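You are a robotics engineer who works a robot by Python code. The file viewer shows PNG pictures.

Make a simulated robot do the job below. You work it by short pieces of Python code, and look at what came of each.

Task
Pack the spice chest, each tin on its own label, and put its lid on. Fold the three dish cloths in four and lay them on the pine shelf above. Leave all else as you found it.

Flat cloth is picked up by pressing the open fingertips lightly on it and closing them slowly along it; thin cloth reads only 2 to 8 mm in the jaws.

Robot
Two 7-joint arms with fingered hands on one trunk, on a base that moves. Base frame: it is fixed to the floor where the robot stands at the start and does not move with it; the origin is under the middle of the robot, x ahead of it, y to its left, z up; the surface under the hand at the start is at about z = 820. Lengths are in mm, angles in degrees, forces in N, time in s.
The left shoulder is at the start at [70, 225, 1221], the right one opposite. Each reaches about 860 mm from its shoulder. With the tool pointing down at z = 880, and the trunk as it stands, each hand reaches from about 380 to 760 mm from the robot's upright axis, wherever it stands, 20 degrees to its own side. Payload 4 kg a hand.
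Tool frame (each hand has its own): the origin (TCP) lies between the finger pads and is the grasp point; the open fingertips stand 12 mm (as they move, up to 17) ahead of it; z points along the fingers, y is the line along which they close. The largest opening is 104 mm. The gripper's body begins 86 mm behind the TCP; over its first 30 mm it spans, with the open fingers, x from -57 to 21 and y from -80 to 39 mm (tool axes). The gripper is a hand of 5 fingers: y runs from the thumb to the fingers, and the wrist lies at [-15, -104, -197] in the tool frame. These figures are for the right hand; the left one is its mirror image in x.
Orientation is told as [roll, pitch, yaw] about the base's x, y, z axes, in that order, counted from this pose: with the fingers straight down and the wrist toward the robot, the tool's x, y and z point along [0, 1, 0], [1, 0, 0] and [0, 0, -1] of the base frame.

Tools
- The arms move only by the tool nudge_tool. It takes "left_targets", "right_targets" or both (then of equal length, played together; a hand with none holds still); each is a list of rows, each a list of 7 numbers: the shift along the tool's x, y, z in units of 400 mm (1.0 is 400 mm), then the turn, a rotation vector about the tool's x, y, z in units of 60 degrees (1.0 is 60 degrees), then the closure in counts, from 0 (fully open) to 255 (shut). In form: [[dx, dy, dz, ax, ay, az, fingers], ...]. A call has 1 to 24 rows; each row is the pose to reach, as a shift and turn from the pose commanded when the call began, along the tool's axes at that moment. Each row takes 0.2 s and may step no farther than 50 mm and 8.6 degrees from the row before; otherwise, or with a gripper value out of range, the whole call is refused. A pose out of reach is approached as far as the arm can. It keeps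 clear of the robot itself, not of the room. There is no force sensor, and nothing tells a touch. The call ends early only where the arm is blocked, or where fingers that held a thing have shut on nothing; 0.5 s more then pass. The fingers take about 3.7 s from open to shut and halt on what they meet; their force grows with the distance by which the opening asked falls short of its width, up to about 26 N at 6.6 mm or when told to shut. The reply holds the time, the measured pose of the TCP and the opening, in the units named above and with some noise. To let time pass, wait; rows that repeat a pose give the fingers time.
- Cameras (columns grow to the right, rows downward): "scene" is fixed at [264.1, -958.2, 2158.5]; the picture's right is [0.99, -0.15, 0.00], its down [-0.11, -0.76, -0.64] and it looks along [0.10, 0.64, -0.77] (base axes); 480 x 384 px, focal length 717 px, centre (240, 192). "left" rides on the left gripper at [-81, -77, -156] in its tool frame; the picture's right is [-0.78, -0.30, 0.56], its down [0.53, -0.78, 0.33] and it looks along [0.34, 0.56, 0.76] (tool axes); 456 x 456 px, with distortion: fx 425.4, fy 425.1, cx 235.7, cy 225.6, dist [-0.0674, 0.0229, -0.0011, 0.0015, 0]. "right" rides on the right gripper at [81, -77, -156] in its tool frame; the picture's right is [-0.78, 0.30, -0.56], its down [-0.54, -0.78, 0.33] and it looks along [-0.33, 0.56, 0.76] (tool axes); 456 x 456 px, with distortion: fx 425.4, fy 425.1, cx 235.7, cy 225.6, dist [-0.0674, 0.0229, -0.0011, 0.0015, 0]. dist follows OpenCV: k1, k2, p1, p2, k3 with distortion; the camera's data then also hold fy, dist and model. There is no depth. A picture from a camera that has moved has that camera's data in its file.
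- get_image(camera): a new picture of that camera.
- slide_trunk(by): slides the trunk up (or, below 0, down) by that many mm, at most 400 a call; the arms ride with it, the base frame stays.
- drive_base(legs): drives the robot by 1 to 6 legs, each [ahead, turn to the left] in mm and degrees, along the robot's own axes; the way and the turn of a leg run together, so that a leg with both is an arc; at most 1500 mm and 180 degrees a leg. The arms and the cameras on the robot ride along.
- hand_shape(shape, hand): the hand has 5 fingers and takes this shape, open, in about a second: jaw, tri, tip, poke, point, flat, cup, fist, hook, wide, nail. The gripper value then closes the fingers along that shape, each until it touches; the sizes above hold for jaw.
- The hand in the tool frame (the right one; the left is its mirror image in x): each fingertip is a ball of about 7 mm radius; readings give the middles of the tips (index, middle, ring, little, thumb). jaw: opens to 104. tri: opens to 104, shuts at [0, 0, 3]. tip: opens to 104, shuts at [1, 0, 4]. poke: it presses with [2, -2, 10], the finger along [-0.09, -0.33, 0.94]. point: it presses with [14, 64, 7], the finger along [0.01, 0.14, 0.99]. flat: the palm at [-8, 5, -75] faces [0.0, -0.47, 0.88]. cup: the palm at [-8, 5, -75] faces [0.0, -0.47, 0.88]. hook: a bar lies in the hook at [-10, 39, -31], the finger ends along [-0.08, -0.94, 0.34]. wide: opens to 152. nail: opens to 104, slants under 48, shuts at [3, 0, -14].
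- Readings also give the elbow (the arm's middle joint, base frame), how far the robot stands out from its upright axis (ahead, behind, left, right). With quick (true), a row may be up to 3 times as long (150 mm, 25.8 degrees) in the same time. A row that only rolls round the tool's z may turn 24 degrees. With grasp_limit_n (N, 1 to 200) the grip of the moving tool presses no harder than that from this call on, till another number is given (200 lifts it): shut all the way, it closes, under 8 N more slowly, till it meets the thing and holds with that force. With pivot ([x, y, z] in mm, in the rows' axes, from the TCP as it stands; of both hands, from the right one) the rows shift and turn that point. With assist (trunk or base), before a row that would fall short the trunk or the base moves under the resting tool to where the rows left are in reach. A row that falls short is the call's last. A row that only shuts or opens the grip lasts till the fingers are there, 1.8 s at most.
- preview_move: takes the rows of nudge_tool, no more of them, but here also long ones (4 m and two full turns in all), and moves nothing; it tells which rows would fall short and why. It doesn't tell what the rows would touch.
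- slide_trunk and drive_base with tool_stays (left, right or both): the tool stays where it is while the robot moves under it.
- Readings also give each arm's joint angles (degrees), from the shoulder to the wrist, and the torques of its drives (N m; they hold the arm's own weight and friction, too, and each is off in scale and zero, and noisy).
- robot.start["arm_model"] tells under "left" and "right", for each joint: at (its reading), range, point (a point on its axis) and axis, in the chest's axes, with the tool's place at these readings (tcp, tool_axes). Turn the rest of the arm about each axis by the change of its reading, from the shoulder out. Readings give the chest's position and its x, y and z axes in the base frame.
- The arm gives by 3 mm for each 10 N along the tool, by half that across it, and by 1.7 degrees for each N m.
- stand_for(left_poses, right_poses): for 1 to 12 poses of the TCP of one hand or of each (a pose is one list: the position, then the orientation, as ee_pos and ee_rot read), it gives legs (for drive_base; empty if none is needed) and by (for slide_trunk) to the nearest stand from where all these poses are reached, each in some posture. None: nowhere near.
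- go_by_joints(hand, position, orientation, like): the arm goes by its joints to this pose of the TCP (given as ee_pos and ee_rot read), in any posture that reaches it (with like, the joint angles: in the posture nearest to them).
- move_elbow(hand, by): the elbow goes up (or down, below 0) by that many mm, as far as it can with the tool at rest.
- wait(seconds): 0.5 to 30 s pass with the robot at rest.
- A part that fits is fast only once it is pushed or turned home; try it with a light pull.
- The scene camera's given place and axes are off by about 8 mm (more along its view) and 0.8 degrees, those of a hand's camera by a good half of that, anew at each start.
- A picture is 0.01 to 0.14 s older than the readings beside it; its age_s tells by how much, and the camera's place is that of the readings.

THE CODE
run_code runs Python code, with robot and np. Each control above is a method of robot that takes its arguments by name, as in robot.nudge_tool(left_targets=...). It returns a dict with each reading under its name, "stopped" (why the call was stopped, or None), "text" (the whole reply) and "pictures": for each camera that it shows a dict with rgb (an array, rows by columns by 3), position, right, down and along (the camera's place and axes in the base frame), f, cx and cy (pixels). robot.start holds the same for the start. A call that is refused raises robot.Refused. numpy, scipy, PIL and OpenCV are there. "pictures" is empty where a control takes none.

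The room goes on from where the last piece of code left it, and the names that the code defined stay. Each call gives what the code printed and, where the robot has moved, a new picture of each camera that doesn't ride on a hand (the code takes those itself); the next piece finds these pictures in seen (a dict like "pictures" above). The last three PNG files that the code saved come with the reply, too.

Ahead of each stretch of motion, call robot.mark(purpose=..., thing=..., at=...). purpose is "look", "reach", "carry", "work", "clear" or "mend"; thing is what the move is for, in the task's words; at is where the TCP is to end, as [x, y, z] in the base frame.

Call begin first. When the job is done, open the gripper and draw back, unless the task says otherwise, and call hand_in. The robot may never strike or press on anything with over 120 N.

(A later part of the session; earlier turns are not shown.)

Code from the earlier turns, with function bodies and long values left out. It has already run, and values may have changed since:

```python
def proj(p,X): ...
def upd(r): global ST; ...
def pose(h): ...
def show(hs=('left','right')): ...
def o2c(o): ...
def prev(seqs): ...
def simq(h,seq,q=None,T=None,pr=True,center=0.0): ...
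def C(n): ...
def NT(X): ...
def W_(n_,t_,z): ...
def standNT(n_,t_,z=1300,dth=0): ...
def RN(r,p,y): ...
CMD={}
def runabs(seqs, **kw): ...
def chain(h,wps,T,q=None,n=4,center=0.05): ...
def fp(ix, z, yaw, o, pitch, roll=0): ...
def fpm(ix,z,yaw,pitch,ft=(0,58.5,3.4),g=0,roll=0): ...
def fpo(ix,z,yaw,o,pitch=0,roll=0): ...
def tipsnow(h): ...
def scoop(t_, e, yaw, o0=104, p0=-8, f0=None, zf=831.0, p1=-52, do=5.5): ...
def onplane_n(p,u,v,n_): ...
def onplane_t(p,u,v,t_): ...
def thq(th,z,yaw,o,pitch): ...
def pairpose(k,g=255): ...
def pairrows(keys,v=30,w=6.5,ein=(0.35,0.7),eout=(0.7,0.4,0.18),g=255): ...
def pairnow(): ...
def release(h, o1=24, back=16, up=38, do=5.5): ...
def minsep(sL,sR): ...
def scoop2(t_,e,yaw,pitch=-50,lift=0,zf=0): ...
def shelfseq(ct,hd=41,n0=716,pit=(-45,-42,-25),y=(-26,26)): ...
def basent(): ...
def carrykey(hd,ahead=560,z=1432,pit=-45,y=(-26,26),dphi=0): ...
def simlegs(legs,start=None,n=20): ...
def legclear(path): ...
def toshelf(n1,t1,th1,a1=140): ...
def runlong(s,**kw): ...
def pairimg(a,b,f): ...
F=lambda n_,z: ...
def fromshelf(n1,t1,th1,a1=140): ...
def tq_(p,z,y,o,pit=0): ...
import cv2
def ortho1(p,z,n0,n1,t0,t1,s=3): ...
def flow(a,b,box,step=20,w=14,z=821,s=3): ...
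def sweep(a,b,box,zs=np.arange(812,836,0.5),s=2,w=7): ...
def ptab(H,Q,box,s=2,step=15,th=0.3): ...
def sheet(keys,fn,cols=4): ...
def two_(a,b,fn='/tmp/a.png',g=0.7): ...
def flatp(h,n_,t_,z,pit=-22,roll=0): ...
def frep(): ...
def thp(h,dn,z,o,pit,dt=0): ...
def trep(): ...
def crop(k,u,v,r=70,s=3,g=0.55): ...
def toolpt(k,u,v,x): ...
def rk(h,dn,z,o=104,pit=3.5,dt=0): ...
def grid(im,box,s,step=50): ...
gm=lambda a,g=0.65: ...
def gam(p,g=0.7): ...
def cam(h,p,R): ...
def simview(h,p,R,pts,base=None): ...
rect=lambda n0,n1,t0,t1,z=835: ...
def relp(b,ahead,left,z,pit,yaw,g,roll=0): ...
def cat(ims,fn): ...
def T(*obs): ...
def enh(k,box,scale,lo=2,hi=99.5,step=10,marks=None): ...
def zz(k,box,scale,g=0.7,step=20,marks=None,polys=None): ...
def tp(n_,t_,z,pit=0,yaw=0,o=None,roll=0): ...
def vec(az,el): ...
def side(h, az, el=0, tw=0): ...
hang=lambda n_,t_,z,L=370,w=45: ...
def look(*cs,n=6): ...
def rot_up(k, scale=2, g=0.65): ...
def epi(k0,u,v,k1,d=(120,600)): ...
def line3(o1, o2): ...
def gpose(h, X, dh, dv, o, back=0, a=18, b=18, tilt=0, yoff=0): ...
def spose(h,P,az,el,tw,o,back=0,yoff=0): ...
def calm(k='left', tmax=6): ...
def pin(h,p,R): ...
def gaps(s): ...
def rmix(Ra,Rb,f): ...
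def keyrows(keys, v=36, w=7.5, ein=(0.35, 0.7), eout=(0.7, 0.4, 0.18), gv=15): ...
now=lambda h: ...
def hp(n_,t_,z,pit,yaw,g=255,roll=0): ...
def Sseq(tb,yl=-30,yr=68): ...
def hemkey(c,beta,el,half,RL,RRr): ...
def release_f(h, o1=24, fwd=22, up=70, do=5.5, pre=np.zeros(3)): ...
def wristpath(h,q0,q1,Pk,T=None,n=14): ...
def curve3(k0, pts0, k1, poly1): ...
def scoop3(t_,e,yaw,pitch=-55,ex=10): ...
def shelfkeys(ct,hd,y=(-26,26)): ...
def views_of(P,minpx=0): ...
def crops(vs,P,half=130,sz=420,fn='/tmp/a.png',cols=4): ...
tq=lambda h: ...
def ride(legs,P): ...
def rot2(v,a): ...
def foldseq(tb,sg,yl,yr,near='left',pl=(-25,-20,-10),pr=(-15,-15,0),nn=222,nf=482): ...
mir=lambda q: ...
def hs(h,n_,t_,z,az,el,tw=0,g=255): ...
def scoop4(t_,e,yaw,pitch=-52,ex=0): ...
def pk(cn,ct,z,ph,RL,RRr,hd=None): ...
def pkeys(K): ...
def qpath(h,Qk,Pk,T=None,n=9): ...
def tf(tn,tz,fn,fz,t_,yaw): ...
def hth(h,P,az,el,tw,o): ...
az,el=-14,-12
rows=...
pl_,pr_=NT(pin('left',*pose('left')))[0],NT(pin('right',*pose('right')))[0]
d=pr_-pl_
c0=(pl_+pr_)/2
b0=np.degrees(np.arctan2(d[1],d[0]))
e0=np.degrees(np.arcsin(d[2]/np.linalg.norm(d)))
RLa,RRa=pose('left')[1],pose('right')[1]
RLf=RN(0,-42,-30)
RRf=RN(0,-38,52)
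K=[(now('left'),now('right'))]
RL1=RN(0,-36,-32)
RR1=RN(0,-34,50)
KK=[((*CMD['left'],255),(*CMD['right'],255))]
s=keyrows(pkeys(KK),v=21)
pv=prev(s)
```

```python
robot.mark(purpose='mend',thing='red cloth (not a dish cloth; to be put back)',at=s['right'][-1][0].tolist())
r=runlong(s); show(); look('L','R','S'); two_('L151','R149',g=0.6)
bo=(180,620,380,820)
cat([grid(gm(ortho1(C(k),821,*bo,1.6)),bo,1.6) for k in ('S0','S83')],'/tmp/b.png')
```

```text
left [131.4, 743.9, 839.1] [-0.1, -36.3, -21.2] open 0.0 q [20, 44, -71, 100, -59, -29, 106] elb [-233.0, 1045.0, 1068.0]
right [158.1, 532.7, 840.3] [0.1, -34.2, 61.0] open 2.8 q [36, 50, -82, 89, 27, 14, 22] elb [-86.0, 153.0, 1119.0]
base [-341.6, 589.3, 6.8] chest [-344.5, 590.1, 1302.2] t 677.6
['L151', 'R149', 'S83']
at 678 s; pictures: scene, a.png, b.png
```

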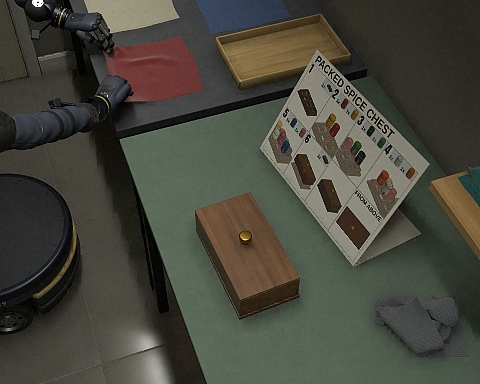

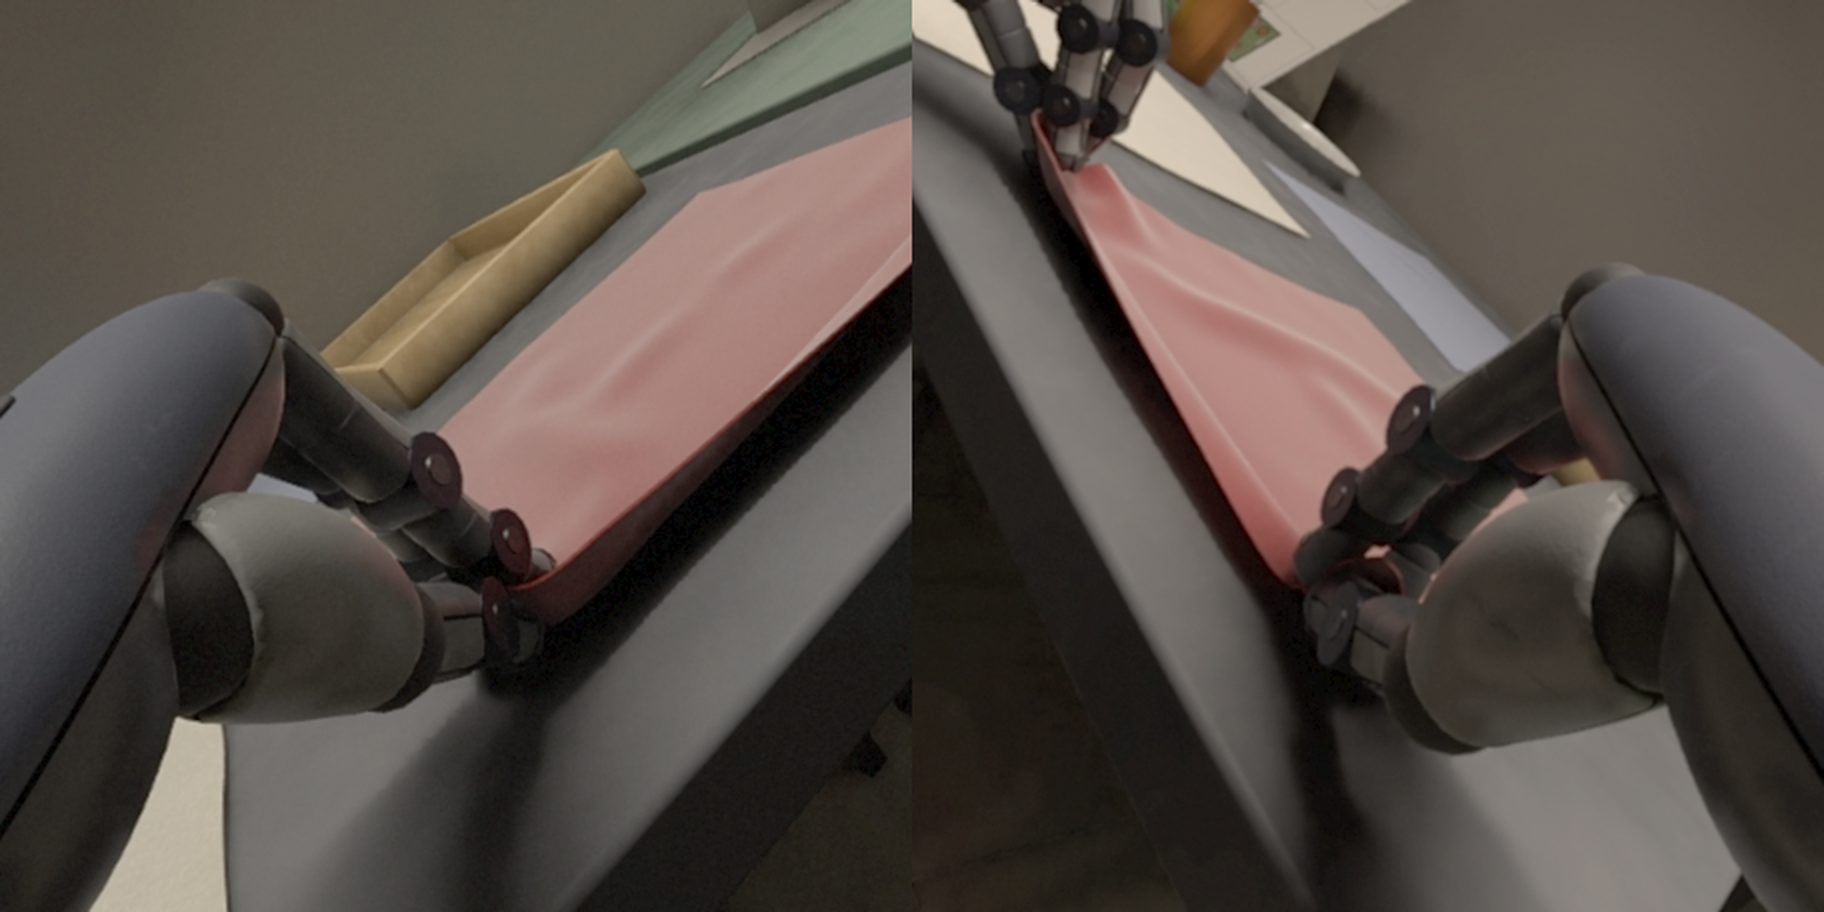

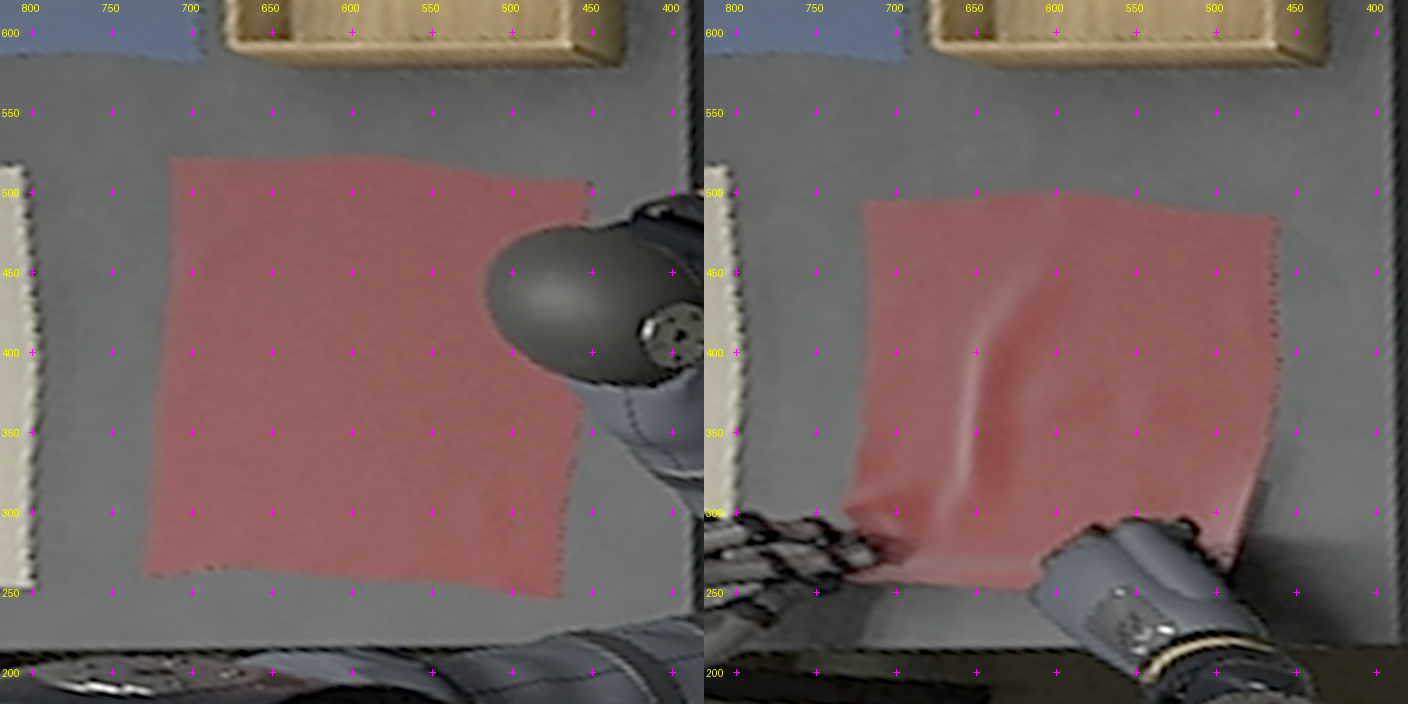

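```python
s={h:release(h,back=26,up=45) for h in ('left','right')}
gq=o2c(36)
KL=[s['left'][-1],tp(255,745,980,-32,-28,38),tp(300,745,1090,-30,-24,36)]
KR=[s['right'][-1],tp(255,455,980,-30,36,38),tp(320,470,1090,-26,16,36)]
k=keyrows({'left':KL,'right':KR},v=36,ein=(0.7,))
s={h:s[h]+k[h] for h in s}; pv=prev(s); print(len(s['left']),pv)
for h in s: print([q.round().astype(int).tolist() for q,W,ep,er in simq(h,s[h],pr=False)][::3])
if pv.startswith('every'):
    robot.mark(purpose='clear',thing='red cloth (not a dish cloth; to be put back)',at=s['right'][-1][0].tolist())
    r=runabs(s); show(); look('L','R','S'); two_('L152','R150',g=0.6)
    cat([grid(gm(ortho1(C(k),821,*bo,1.6)),bo,1.6) for k in ('S0','S84')],'/tmp/b.png')
```

```text
18 every row is in reach
[[20, 44, -71, 100, -58, -30, 105], [20, 45, -71, 102, -58, -30, 104], [18, 50, -72, 109, -56, -33, 102], [23, 55, -73, 119, -43, -37, 93], [38, 61, -74, 131, -15, -46, 79], [51, 61, -71, 134, 6, -54, 70]]
[[36, 50, -81, 90, 27, 14, 22], [35, 52, -81, 91, 27, 14, 22], [35, 57, -81, 97, 28, 14, 23], [33, 62, -74, 106, 31, 5, 22], [19, 58, -42, 122, 30, -27, 27], [30, 46, -38, 125, 25, -57, 36]]
left [154.1, 788.0, 1089.8] [0.0, -29.8, -13.1] open 34.7 q [55, 60, -71, 133, 10, -55, 69] elb [-183.0, 1114.0, 1202.0]
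right [225.8, 521.1, 1090.0] [0.2, -26.1, 26.9] open 36.4 q [34, 43, -39, 124, 24, -62, 38] elb [-72.0, 176.0, 1105.0]
base [-341.6, 589.3, 6.8] chest [-344.5, 590.0, 1301.4] t 682.1
['L152', 'R150', 'S84']
at 682 s; pictures: scene, a.png, b.png
```

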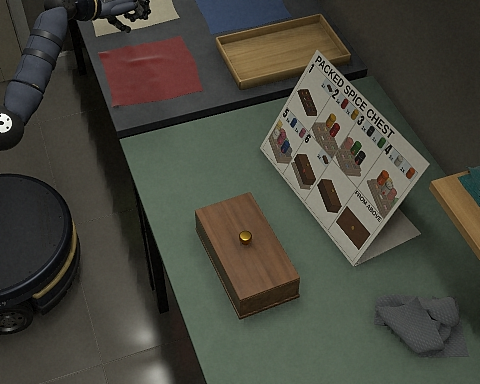

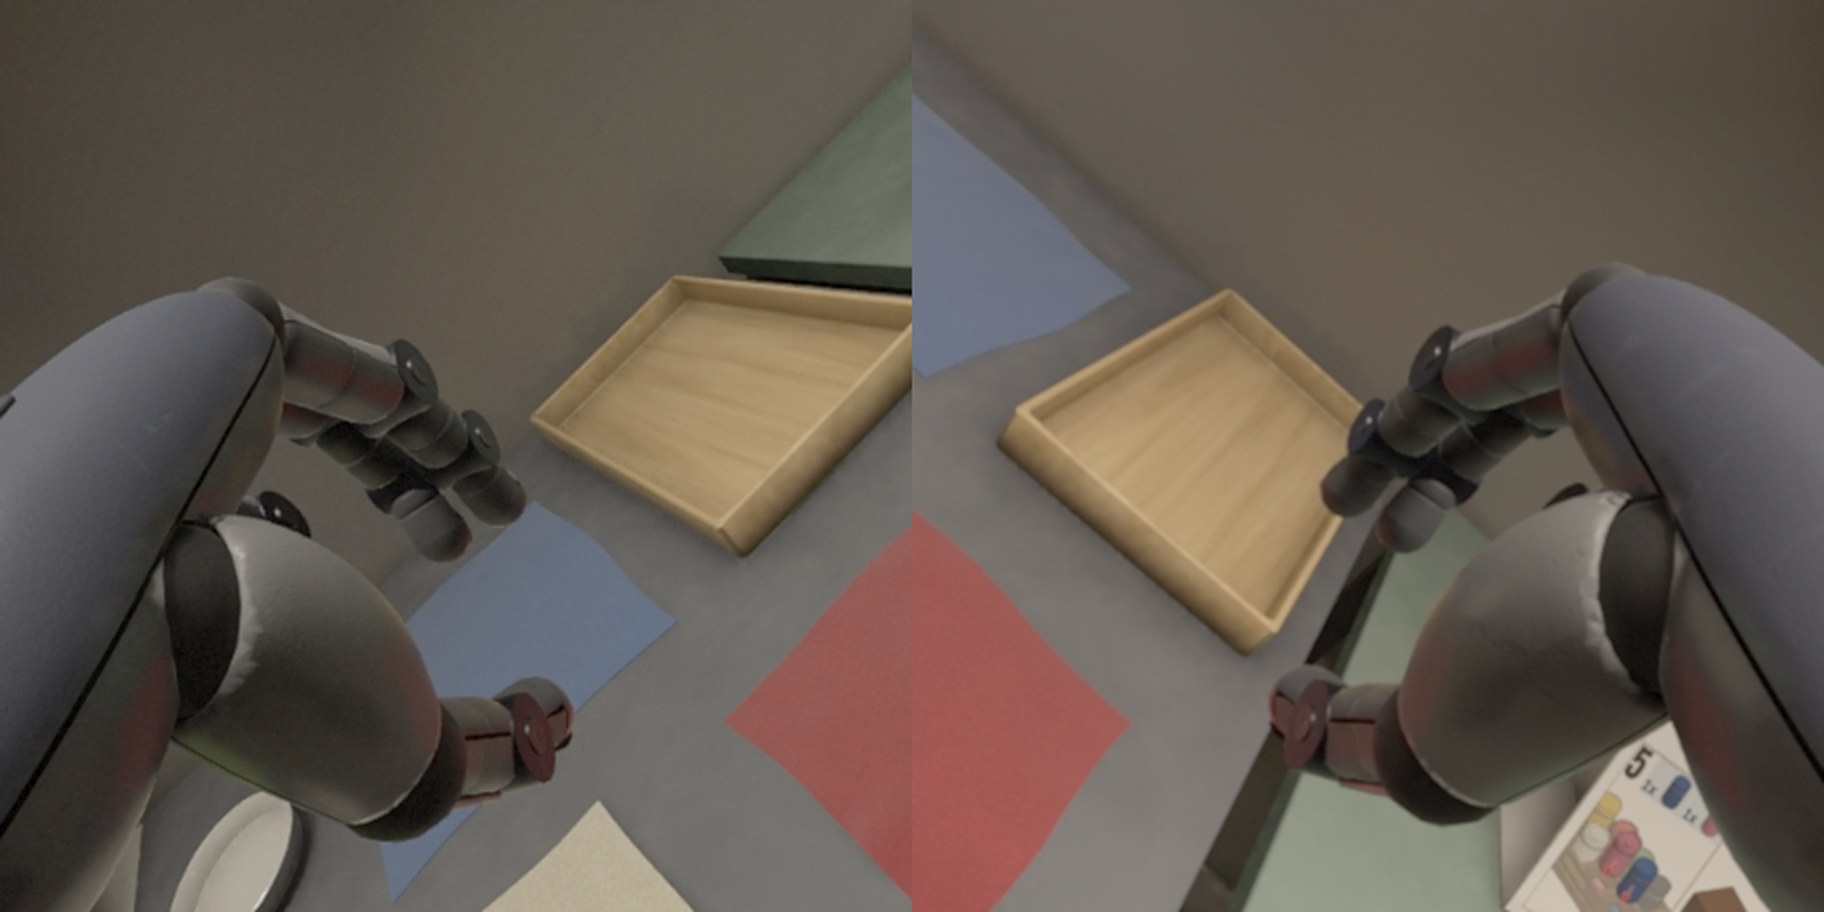

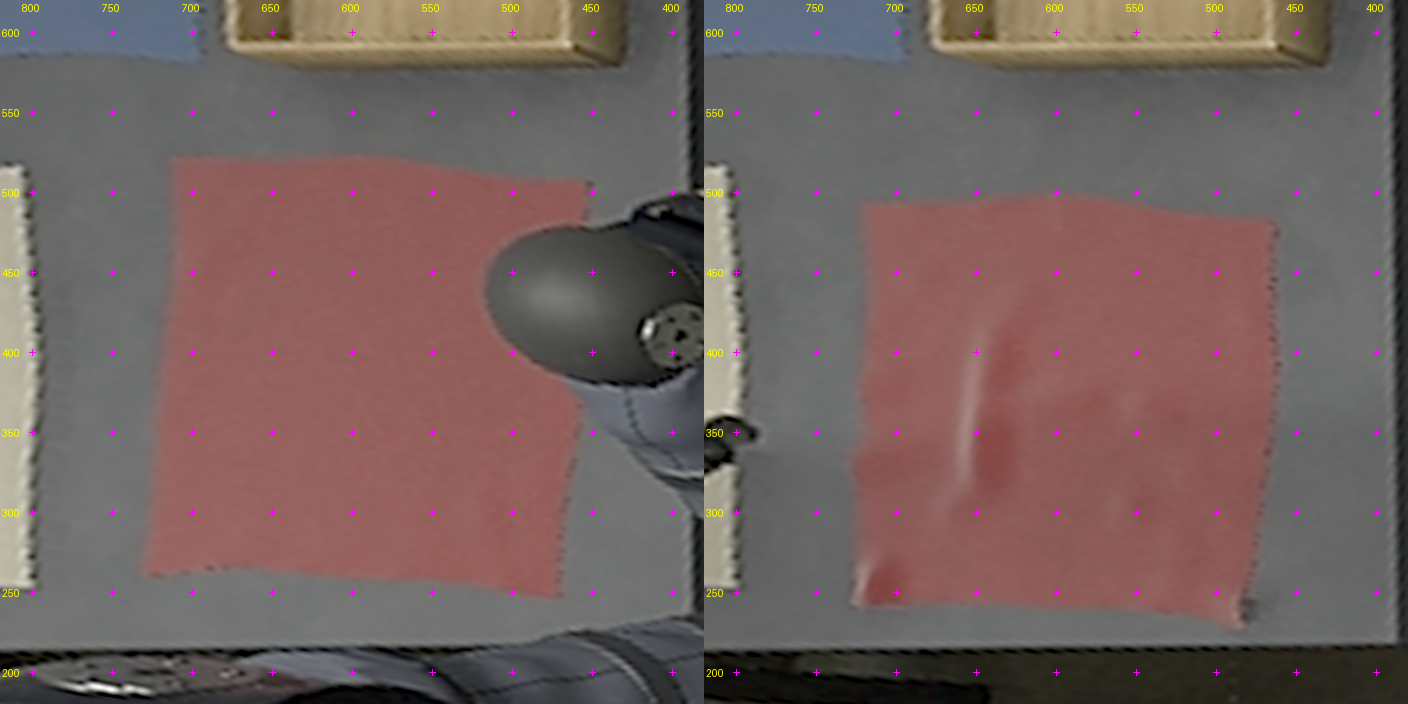

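```python
Pg=W_(705,-345,850)
crops(['R4','R0','R1','R11','R20','R17','L109','R127','L131','L12','R132','R125'],Pg,half=75,sz=450)
```

```text
at 682 s; pictures: a.png
```

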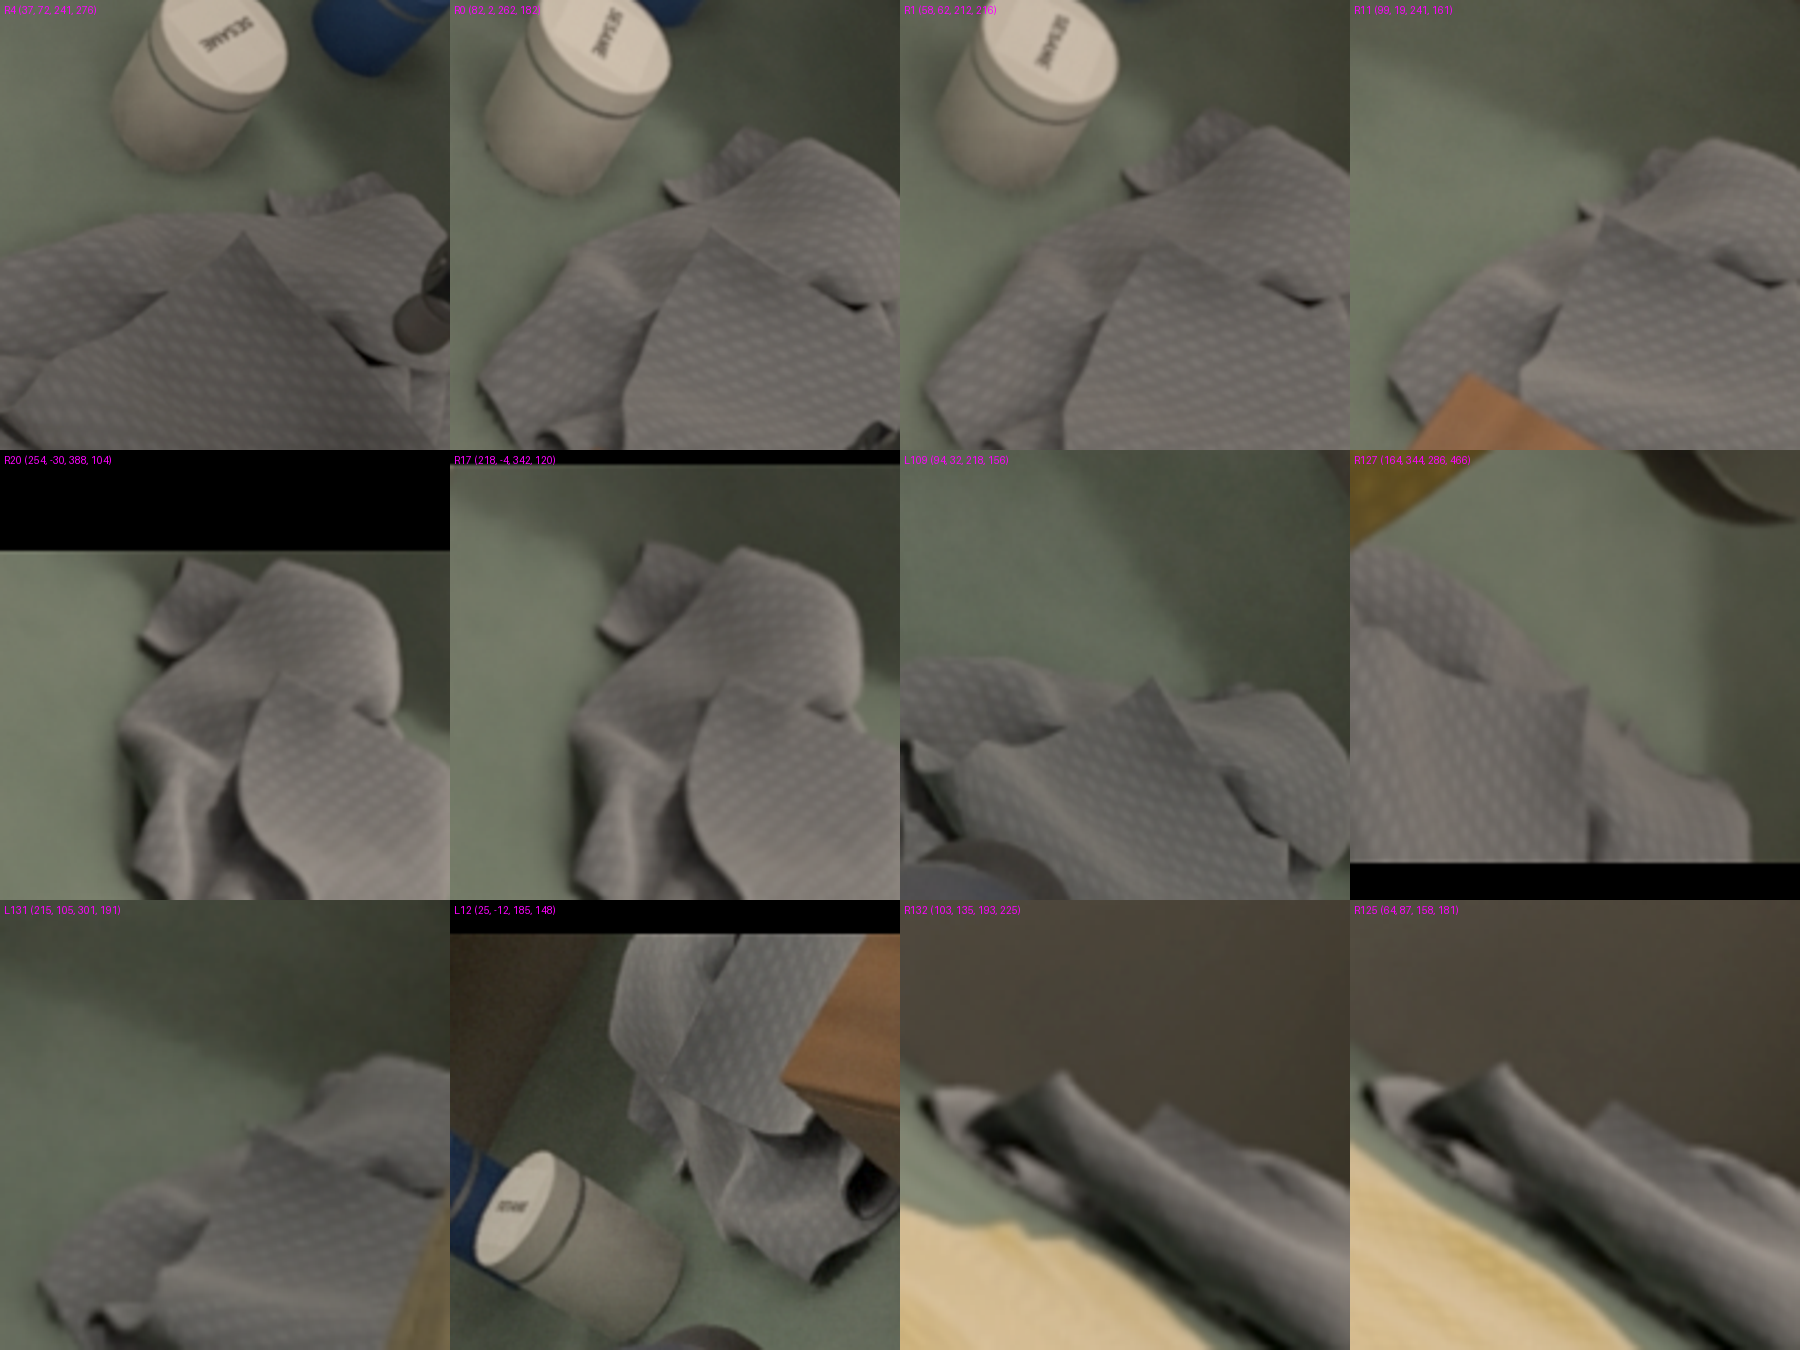

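```python
def cpx_(k,x,y,col,row,P=Pg,half=75,sz=450):
    q=C(k); d=(P-np.array(q['position']))@np.array(q['along']); uv=proj(q,P[None])[0]; r=int(half*q['f']/d)
    return (k,int(uv[0])-r+(x-col*sz)*2*r/sz-0.5,int(uv[1])-r+(y-row*sz)*2*r/sz-0.5)
obs=[cpx_('R4',243,230,0,0),cpx_('R0',708,227,1,0),cpx_('R11',1603,218,3,0),cpx_('L109',1153,675,2,1),cpx_('R127',1589,686,3,1),cpx_('R132',1166,1103,2,2),cpx_('R125',1615,1100,3,2),cpx_('R20',282,676,0,1)]
print(T(*obs))
# plane sweep between R4, R0, R1, R11, R20
ks=['R4','R0','R1','R11','R20','R17']; bg=(600,810,-480,-280); zs=np.arange(816,880,1.5); sc=2
def nrm(a):
    a=a.astype(np.float32).mean(2); m=cv2.GaussianBlur(a,(0,0),7); s_=np.sqrt(cv2.GaussianBlur((a-m)**2,(0,0),7))+1.0; return (cv2.GaussianBlur(a,(0,0),1)-m)/s_
S_=[]
for z in zs:
    im=[nrm(ortho1(C(k),z,*bg,sc)) for k in ks]
    S_.append(sum(cv2.GaussianBlur(im[i]*im[j],(0,0),9) for i,j in [(0,1),(0,2),(1,2),(0,3),(1,3),(1,4),(2,4),(2,5)]))
Z=zs[np.argmax(S_,0)]
col=cv2.applyColorMap(np.uint8((Z-816)/64*255),cv2.COLORMAP_JET)[...,::-1]
cat([grid(gm(ortho1(C('R0'),845,*bg,4)),bg,4,25),grid(cv2.resize(col,None,fx=2,fy=2,interpolation=0),bg,4,25)],'/tmp/a.png')
for n_ in range(760,640,-10): print(n_,[int(Z[int((810-n_)*sc),int((-280-t_)*sc)]) for t_ in range(-310,-411,-10)])
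```

```text
(array([ 697.8, -351.4,  864.7]), array([1.3, 0.9, 1.4, 0.9, 0.9, 0.9, 1. , 1.6]))
760 [871, 870, 852, 829, 819, 843, 862, 864, 867, 870, 871]
750 [876, 873, 859, 819, 820, 843, 847, 868, 871, 874, 873]
740 [877, 874, 820, 822, 825, 843, 855, 865, 870, 873, 841]
730 [877, 877, 823, 834, 834, 843, 858, 867, 871, 873, 826]
720 [864, 823, 825, 831, 838, 820, 859, 868, 871, 873, 873]
710 [867, 823, 825, 831, 841, 856, 862, 867, 870, 871, 859]
700 [873, 822, 825, 828, 858, 862, 864, 864, 865, 862, 862]
690 [823, 828, 831, 831, 849, 849, 865, 855, 853, 853, 855]
680 [825, 834, 835, 835, 844, 843, 844, 844, 846, 849, 850]
670 [835, 837, 835, 838, 838, 840, 841, 841, 844, 846, 847]
660 [835, 837, 829, 838, 838, 840, 840, 841, 844, 846, 849]
650 [831, 834, 826, 840, 840, 843, 843, 861, 862, 849, 849]
at 682 s; pictures: a.png
```

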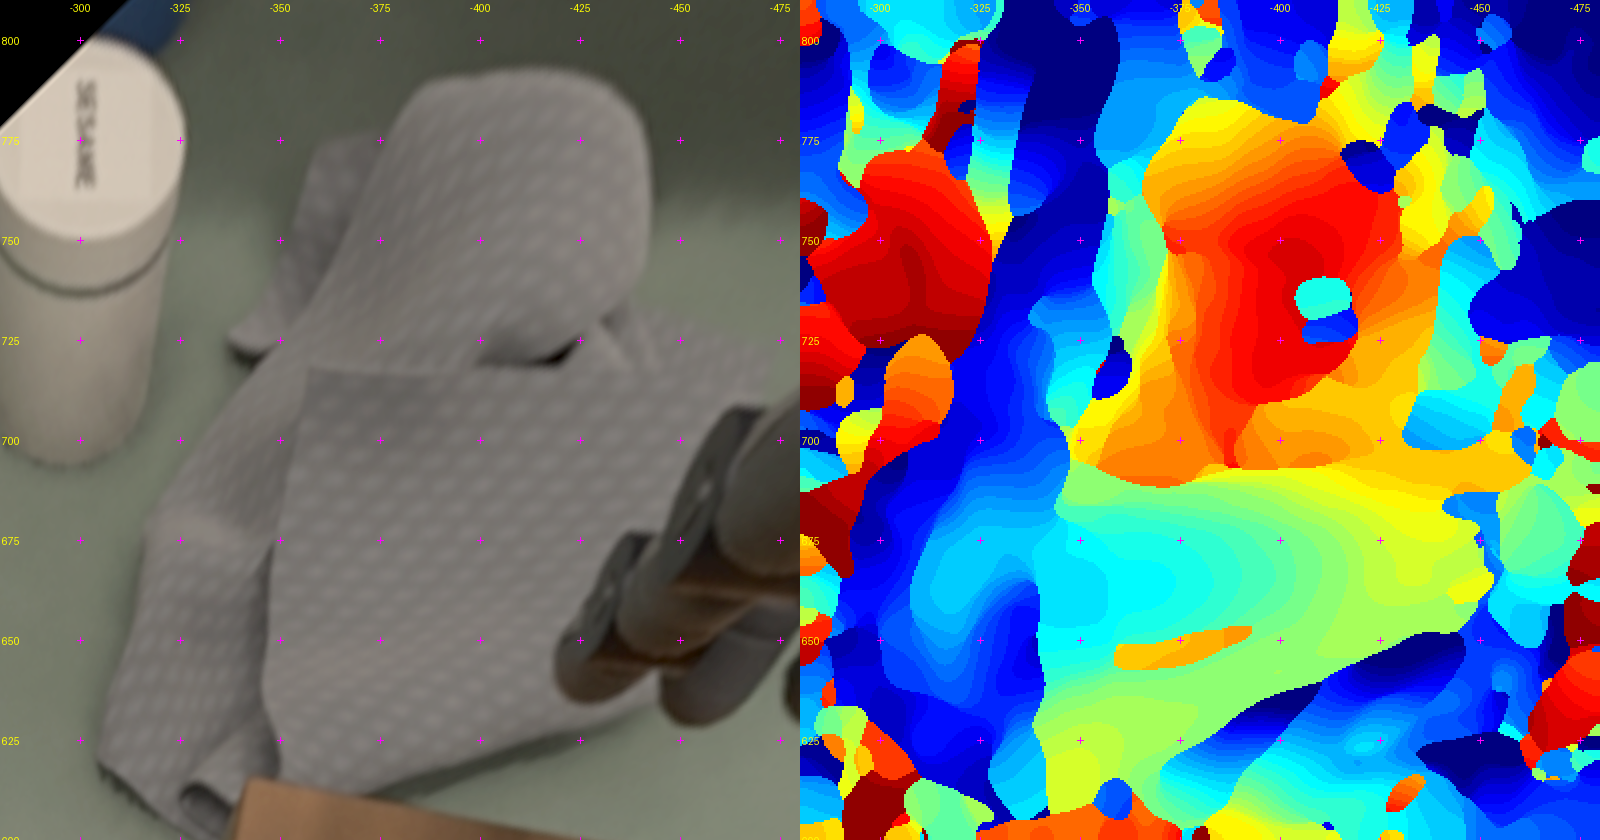

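```python
legs=toshelf(45,-385,19,a1=60); P=simlegs(legs); print(legs,P[::5].round().tolist(),legclear(P))
a0,b0,th0=P[0]
for u in (10,20,40,45,50,55,60):
    a,b,th=P[u]; print(u,[(np.array([a,b])+rot2(NT(pose(h)[0])[0][:2]-[a0,b0],th-th0)).round().tolist() for h in ('left','right')])
Tt=standNT(45,-385,1300,19)
for yw,pt in ((45,12),(60,10),(30,15)):
    chain('right',[('a',tp(560,-400,1080,-22,38,36)),('b',tp(660,-375,950,0,yw,36)),('c',tp(694,-355,858,pt,yw,30)),('up',tp(600,-420,960,-10,30,0))],Tt)
```

```text
[[60.0, -86.0], [822.3, 0.0], [333.6, 109.0]] [[-225.0, 643.0, -4.0], [-210.0, 639.0, -26.0], [-198.0, 630.0, -47.0], [-190.0, 618.0, -69.0], [-188.0, 603.0, -90.0], [-188.0, 398.0, -90.0], [-188.0, 192.0, -90.0], [-188.0, -14.0, -90.0], [-188.0, -219.0, -90.0], [-169.0, -300.0, -63.0], [-115.0, -362.0, -36.0], [-38.0, -393.0, -8.0], [44.0, -385.0, 19.0]] [148, 148, 106, 814]
10 [[255.0, 347.0], [81.0, 132.0]]
20 [[-49.0, 87.0], [-323.0, 48.0]]
40 [[-50.0, -735.0], [-323.0, -774.0]]
45 [[190.0, -695.0], [-35.0, -855.0]]
50 [[386.0, -549.0], [259.0, -795.0]]
55 [[492.0, -330.0], [492.0, -606.0]]
60 [[487.0, -87.0], [613.0, -332.0]]
r a        [ 560. -400. 1080.] q [24, 58, -33, 138, 27, -62, 45] marg 6 elb [ 358. -806. 1140.] wr [ 435. -517. 1224.]  0 0
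r b        [ 660. -375.  950.] q [43, 43, -51, 97, 48, -61, 17] marg 47 elb [ 425. -717. 1124.] wr [ 597. -460. 1147.]  0 0
r c        [ 694. -355.  858.] q [49, 28, -58, 68, 52, -60, 6] marg 51 elb [ 451. -634. 1113.] wr [ 661. -409. 1073.]  0 0
r up       [ 600. -420.  960.] q [29, 56, -49, 120, 23, -59, 50] marg 23 elb [ 371. -789. 1132.] wr [ 489. -502. 1136.]  0 0
r a        [ 560. -400. 1080.] q [24, 58, -33, 138, 27, -62, 45] marg 6 elb [ 358. -806. 1140.] wr [ 435. -517. 1224.]  0 0
r b        [ 660. -375.  950.] q [46, 44, -54, 92, 63, -57, -5] marg 52 elb [ 433. -720. 1138.] wr [ 621. -473. 1147.]  0 0
r c        [ 694. -355.  858.] q [50, 29, -60, 65, 63, -57, -15] marg 52 elb [ 454. -637. 1119.] wr [ 673. -422. 1070.]  0 0
r up       [ 600. -420.  960.] q [28, 55, -48, 120, 23, -59, 49] marg 23 elb [ 370. -789. 1130.] wr [ 489. -502. 1136.]  0 0
r a        [ 560. -400. 1080.] q [24, 58, -33, 138, 27, -62, 45] marg 6 elb [ 358. -806. 1140.] wr [ 435. -517. 1224.]  0 0
r b        [ 660. -375.  950.] q [40, 40, -49, 100, 35, -68, 35] marg 44 elb [ 420. -706. 1109.] wr [ 577. -440. 1147.]  0 0
r c        [ 694. -355.  858.] q [49, 26, -57, 67, 44, -65, 23] marg 49 elb [ 451. -622. 1110.] wr [ 658. -393. 1076.]  0 0
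r up       [ 600. -420.  960.] q [30, 56, -51, 120, 23, -58, 51] marg 23 elb [ 374. -790. 1136.] wr [ 489. -502. 1136.]  0 0
at 682 s; pictures: none, as the robot has not moved
```

```python
legs=toshelf(28,-400,18,a1=60); print(legs,legclear(simlegs(legs)))
robot.mark(purpose='reach',thing='grey dish cloth',at=W_(694,-355,858).tolist())
r=upd(robot.drive_base(legs=legs)); CMD.clear(); print(np.round(basent(),1)); show()
for h in ('left','right'): print(NT(pose(h)[0]).round())
look('L','R','S'); two_('L153','R151',g=0.6)
```

```text
[[60.0, -86.0], [846.5, 0.0], [310.2, 108.0]] [148, 148, 102, 814]
[  21.4 -403.7   18.6]
left [480.5, -17.0, 1090.3] [0.0, -29.8, 9.7] open 34.7 q [55, 60, -71, 133, 10, -55, 69] elb [44.0, 153.0, 1202.0]
right [649.9, -235.4, 1089.8] [0.2, -26.0, 49.7] open 36.4 q [34, 43, -39, 124, 24, -62, 38] elb [509.0, -668.0, 1104.0]
base [96.9, -392.5, 29.4] chest [97.5, -393.0, 1301.4] t 694.9
[[ 469. -107. 1090.]]
[[ 594. -353. 1090.]]
['L153', 'R151', 'S85']
at 695 s; pictures: scene, a.png
```

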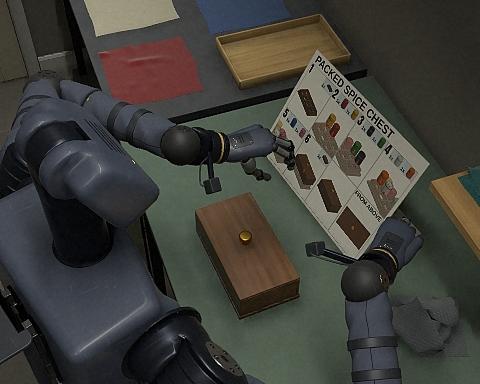

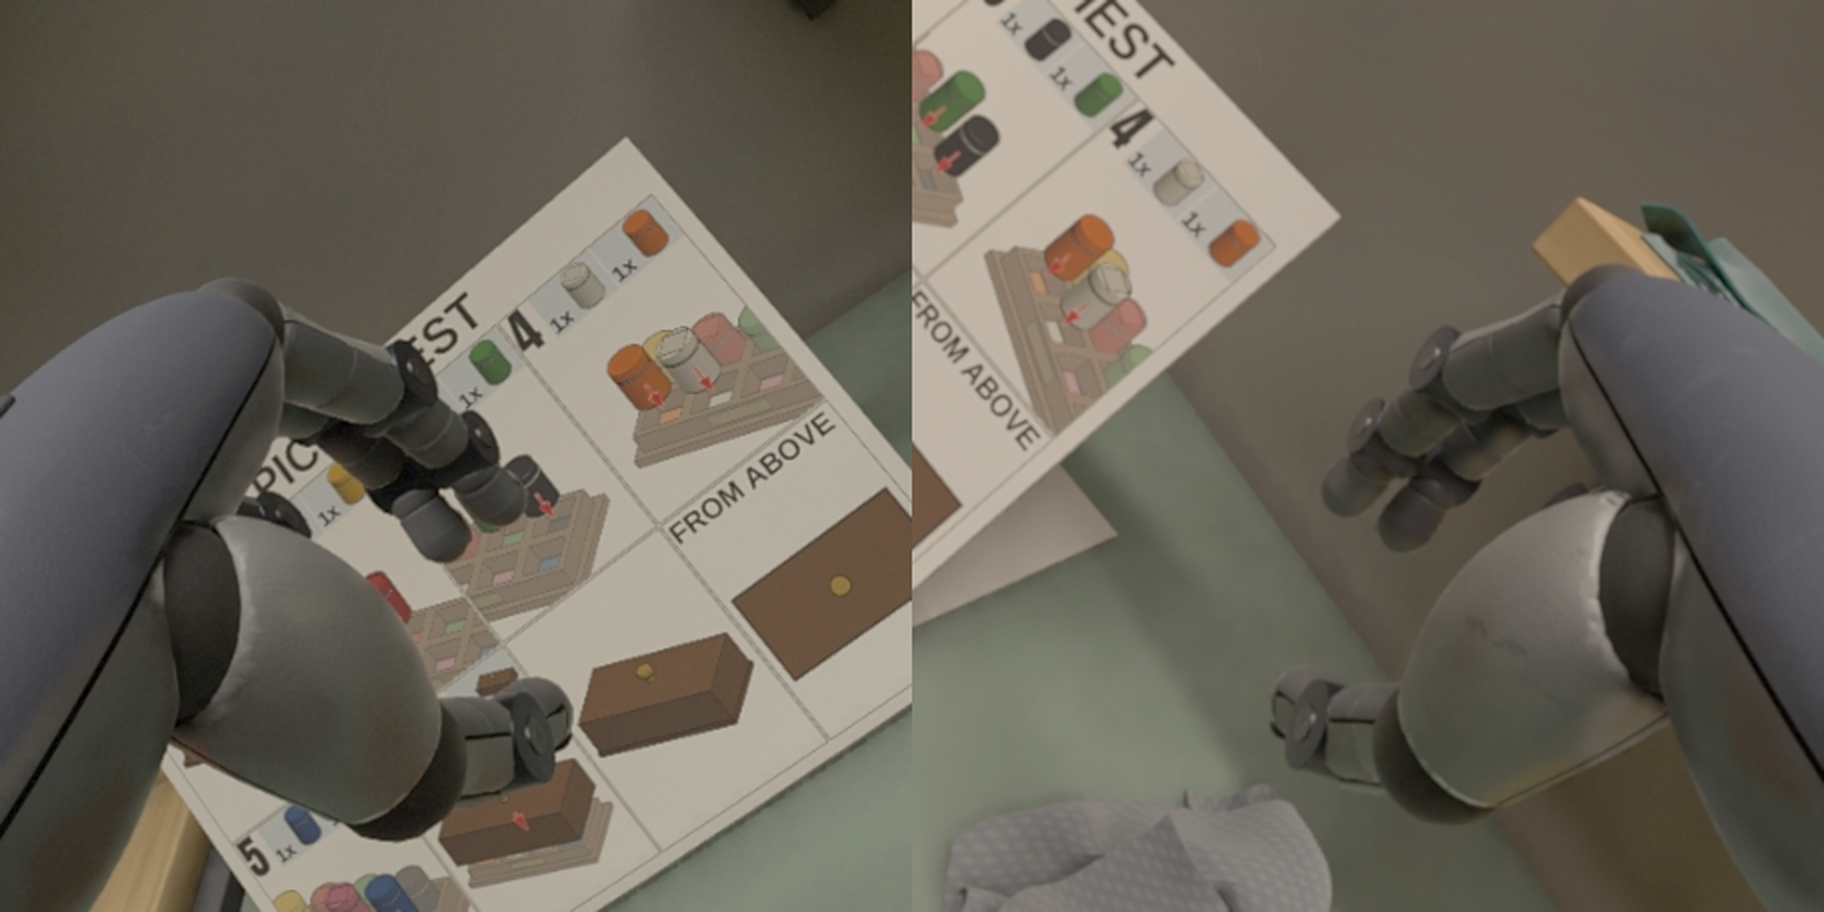

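```python
print(T(('R151',(1172-912)/2,812/2),*obs[:5]))
hovG=tp(690,-358,902,3,48,36)
s=keyrows({'right':[now('right'),tp(618,-362,1010,-16,42,36),tp(660,-362,940,-5,46,36),hovG]},v=30); pv=prev(s); print(pv)
def shelfclear(h,seq):
    out=[]
    for q,W,ep,er in simq(h,seq,pr=False):
        w=NT(W)[5]; out.append(round(np.hypot(max(697-w[0],0),max(1146-w[2],w[2]-1171,0))))
    return out
print(shelfclear('right',s['right']))
r=runabs(s); show(['right']); look('R'); cat([zz('R152',(0,0,456,456),2,0.6),zz('R152',(100,200,300,400),4,0.6)],'/tmp/a.png')
```

```text
(array([ 700.9, -350.7,  862.2]), array([1.5, 0.7, 0.7, 1.1, 0.8, 0.1]))
every row is in reach
[233, 221, 201, 180, 156, 129, 102, 85, 76, 72]
right [744.7, -221.1, 902.1] [0.1, 3.0, 58.8] open 36.4 q [48, 29, -52, 72, 52, -56, 2] elb [541.0, -571.0, 1114.0]
base [96.9, -392.5, 29.4] chest [97.5, -392.6, 1301.4] t 697.4
['R152']
at 697 s; pictures: scene, a.png
```

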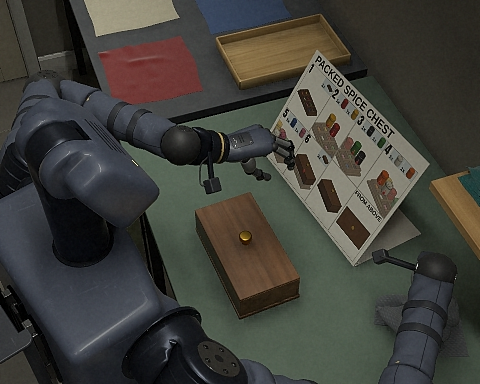

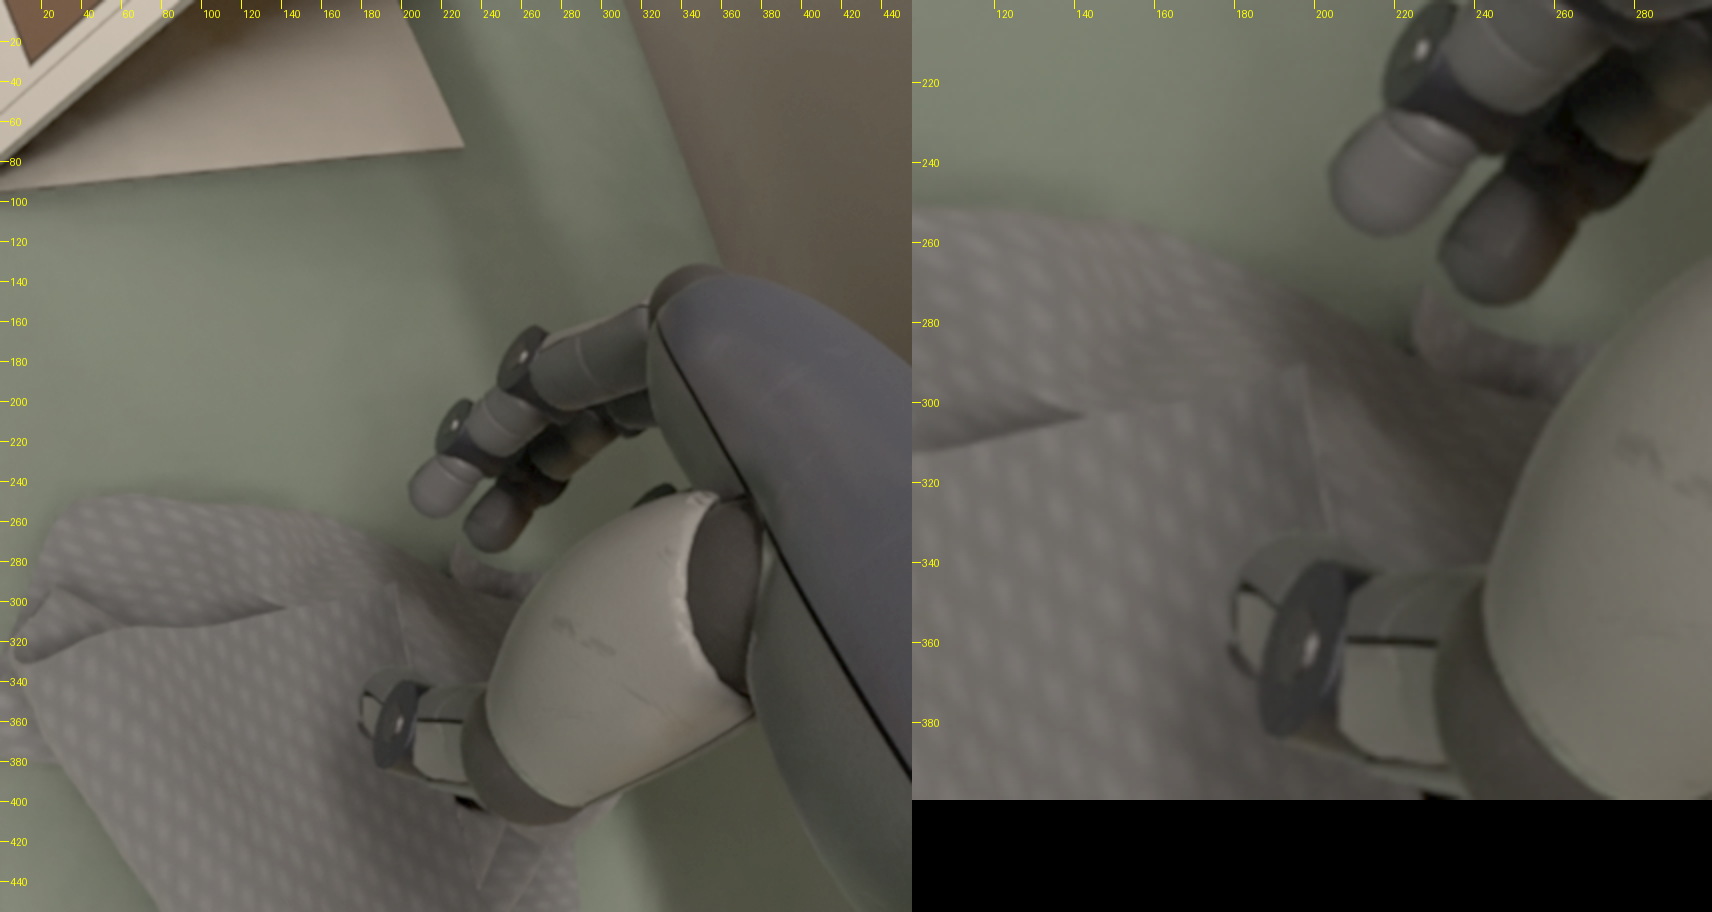

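```python
Tp,er_=T(('R152',197.5,290),('R151',(1172-912)/2,812/2),*obs[:5]); print(Tp,er_)
yg=50; yh=np.array([np.cos(np.radians(yg)),np.sin(np.radians(yg))]); xh=np.array([-yh[1],yh[0]])
def hook(sf,zf,st,zt,xo=2.5):
    d=np.hypot(sf-st,zf-zt); return fpo(Tp[:2]+yh*sf+xh*xo,zf,yg,max(0,d-14.5),np.degrees(np.arctan2(zt-zf,sf-st)))
rows=[hook(17,884,-34,889),hook(17,866,-35,873),hook(17,853,-35,862),hook(15,849,-36,859),hook(9,849,-37,858),hook(3,850,-36,858)]
print(prev({'right':rows}))
r=runabs({'right':rows}); calm('right',2); look('R'); cat([zz('R153',(0,0,456,456),2,0.6),zz('R153',(130,190,330,390),4,0.6)],'/tmp/a.png')
```

```text
[ 701.4 -350.7  861.8] [0.6 1.3 0.7 0.8 1.2 0.8 0.3]
every row is in reach
['R153']
at 699 s; pictures: scene, a.png
```

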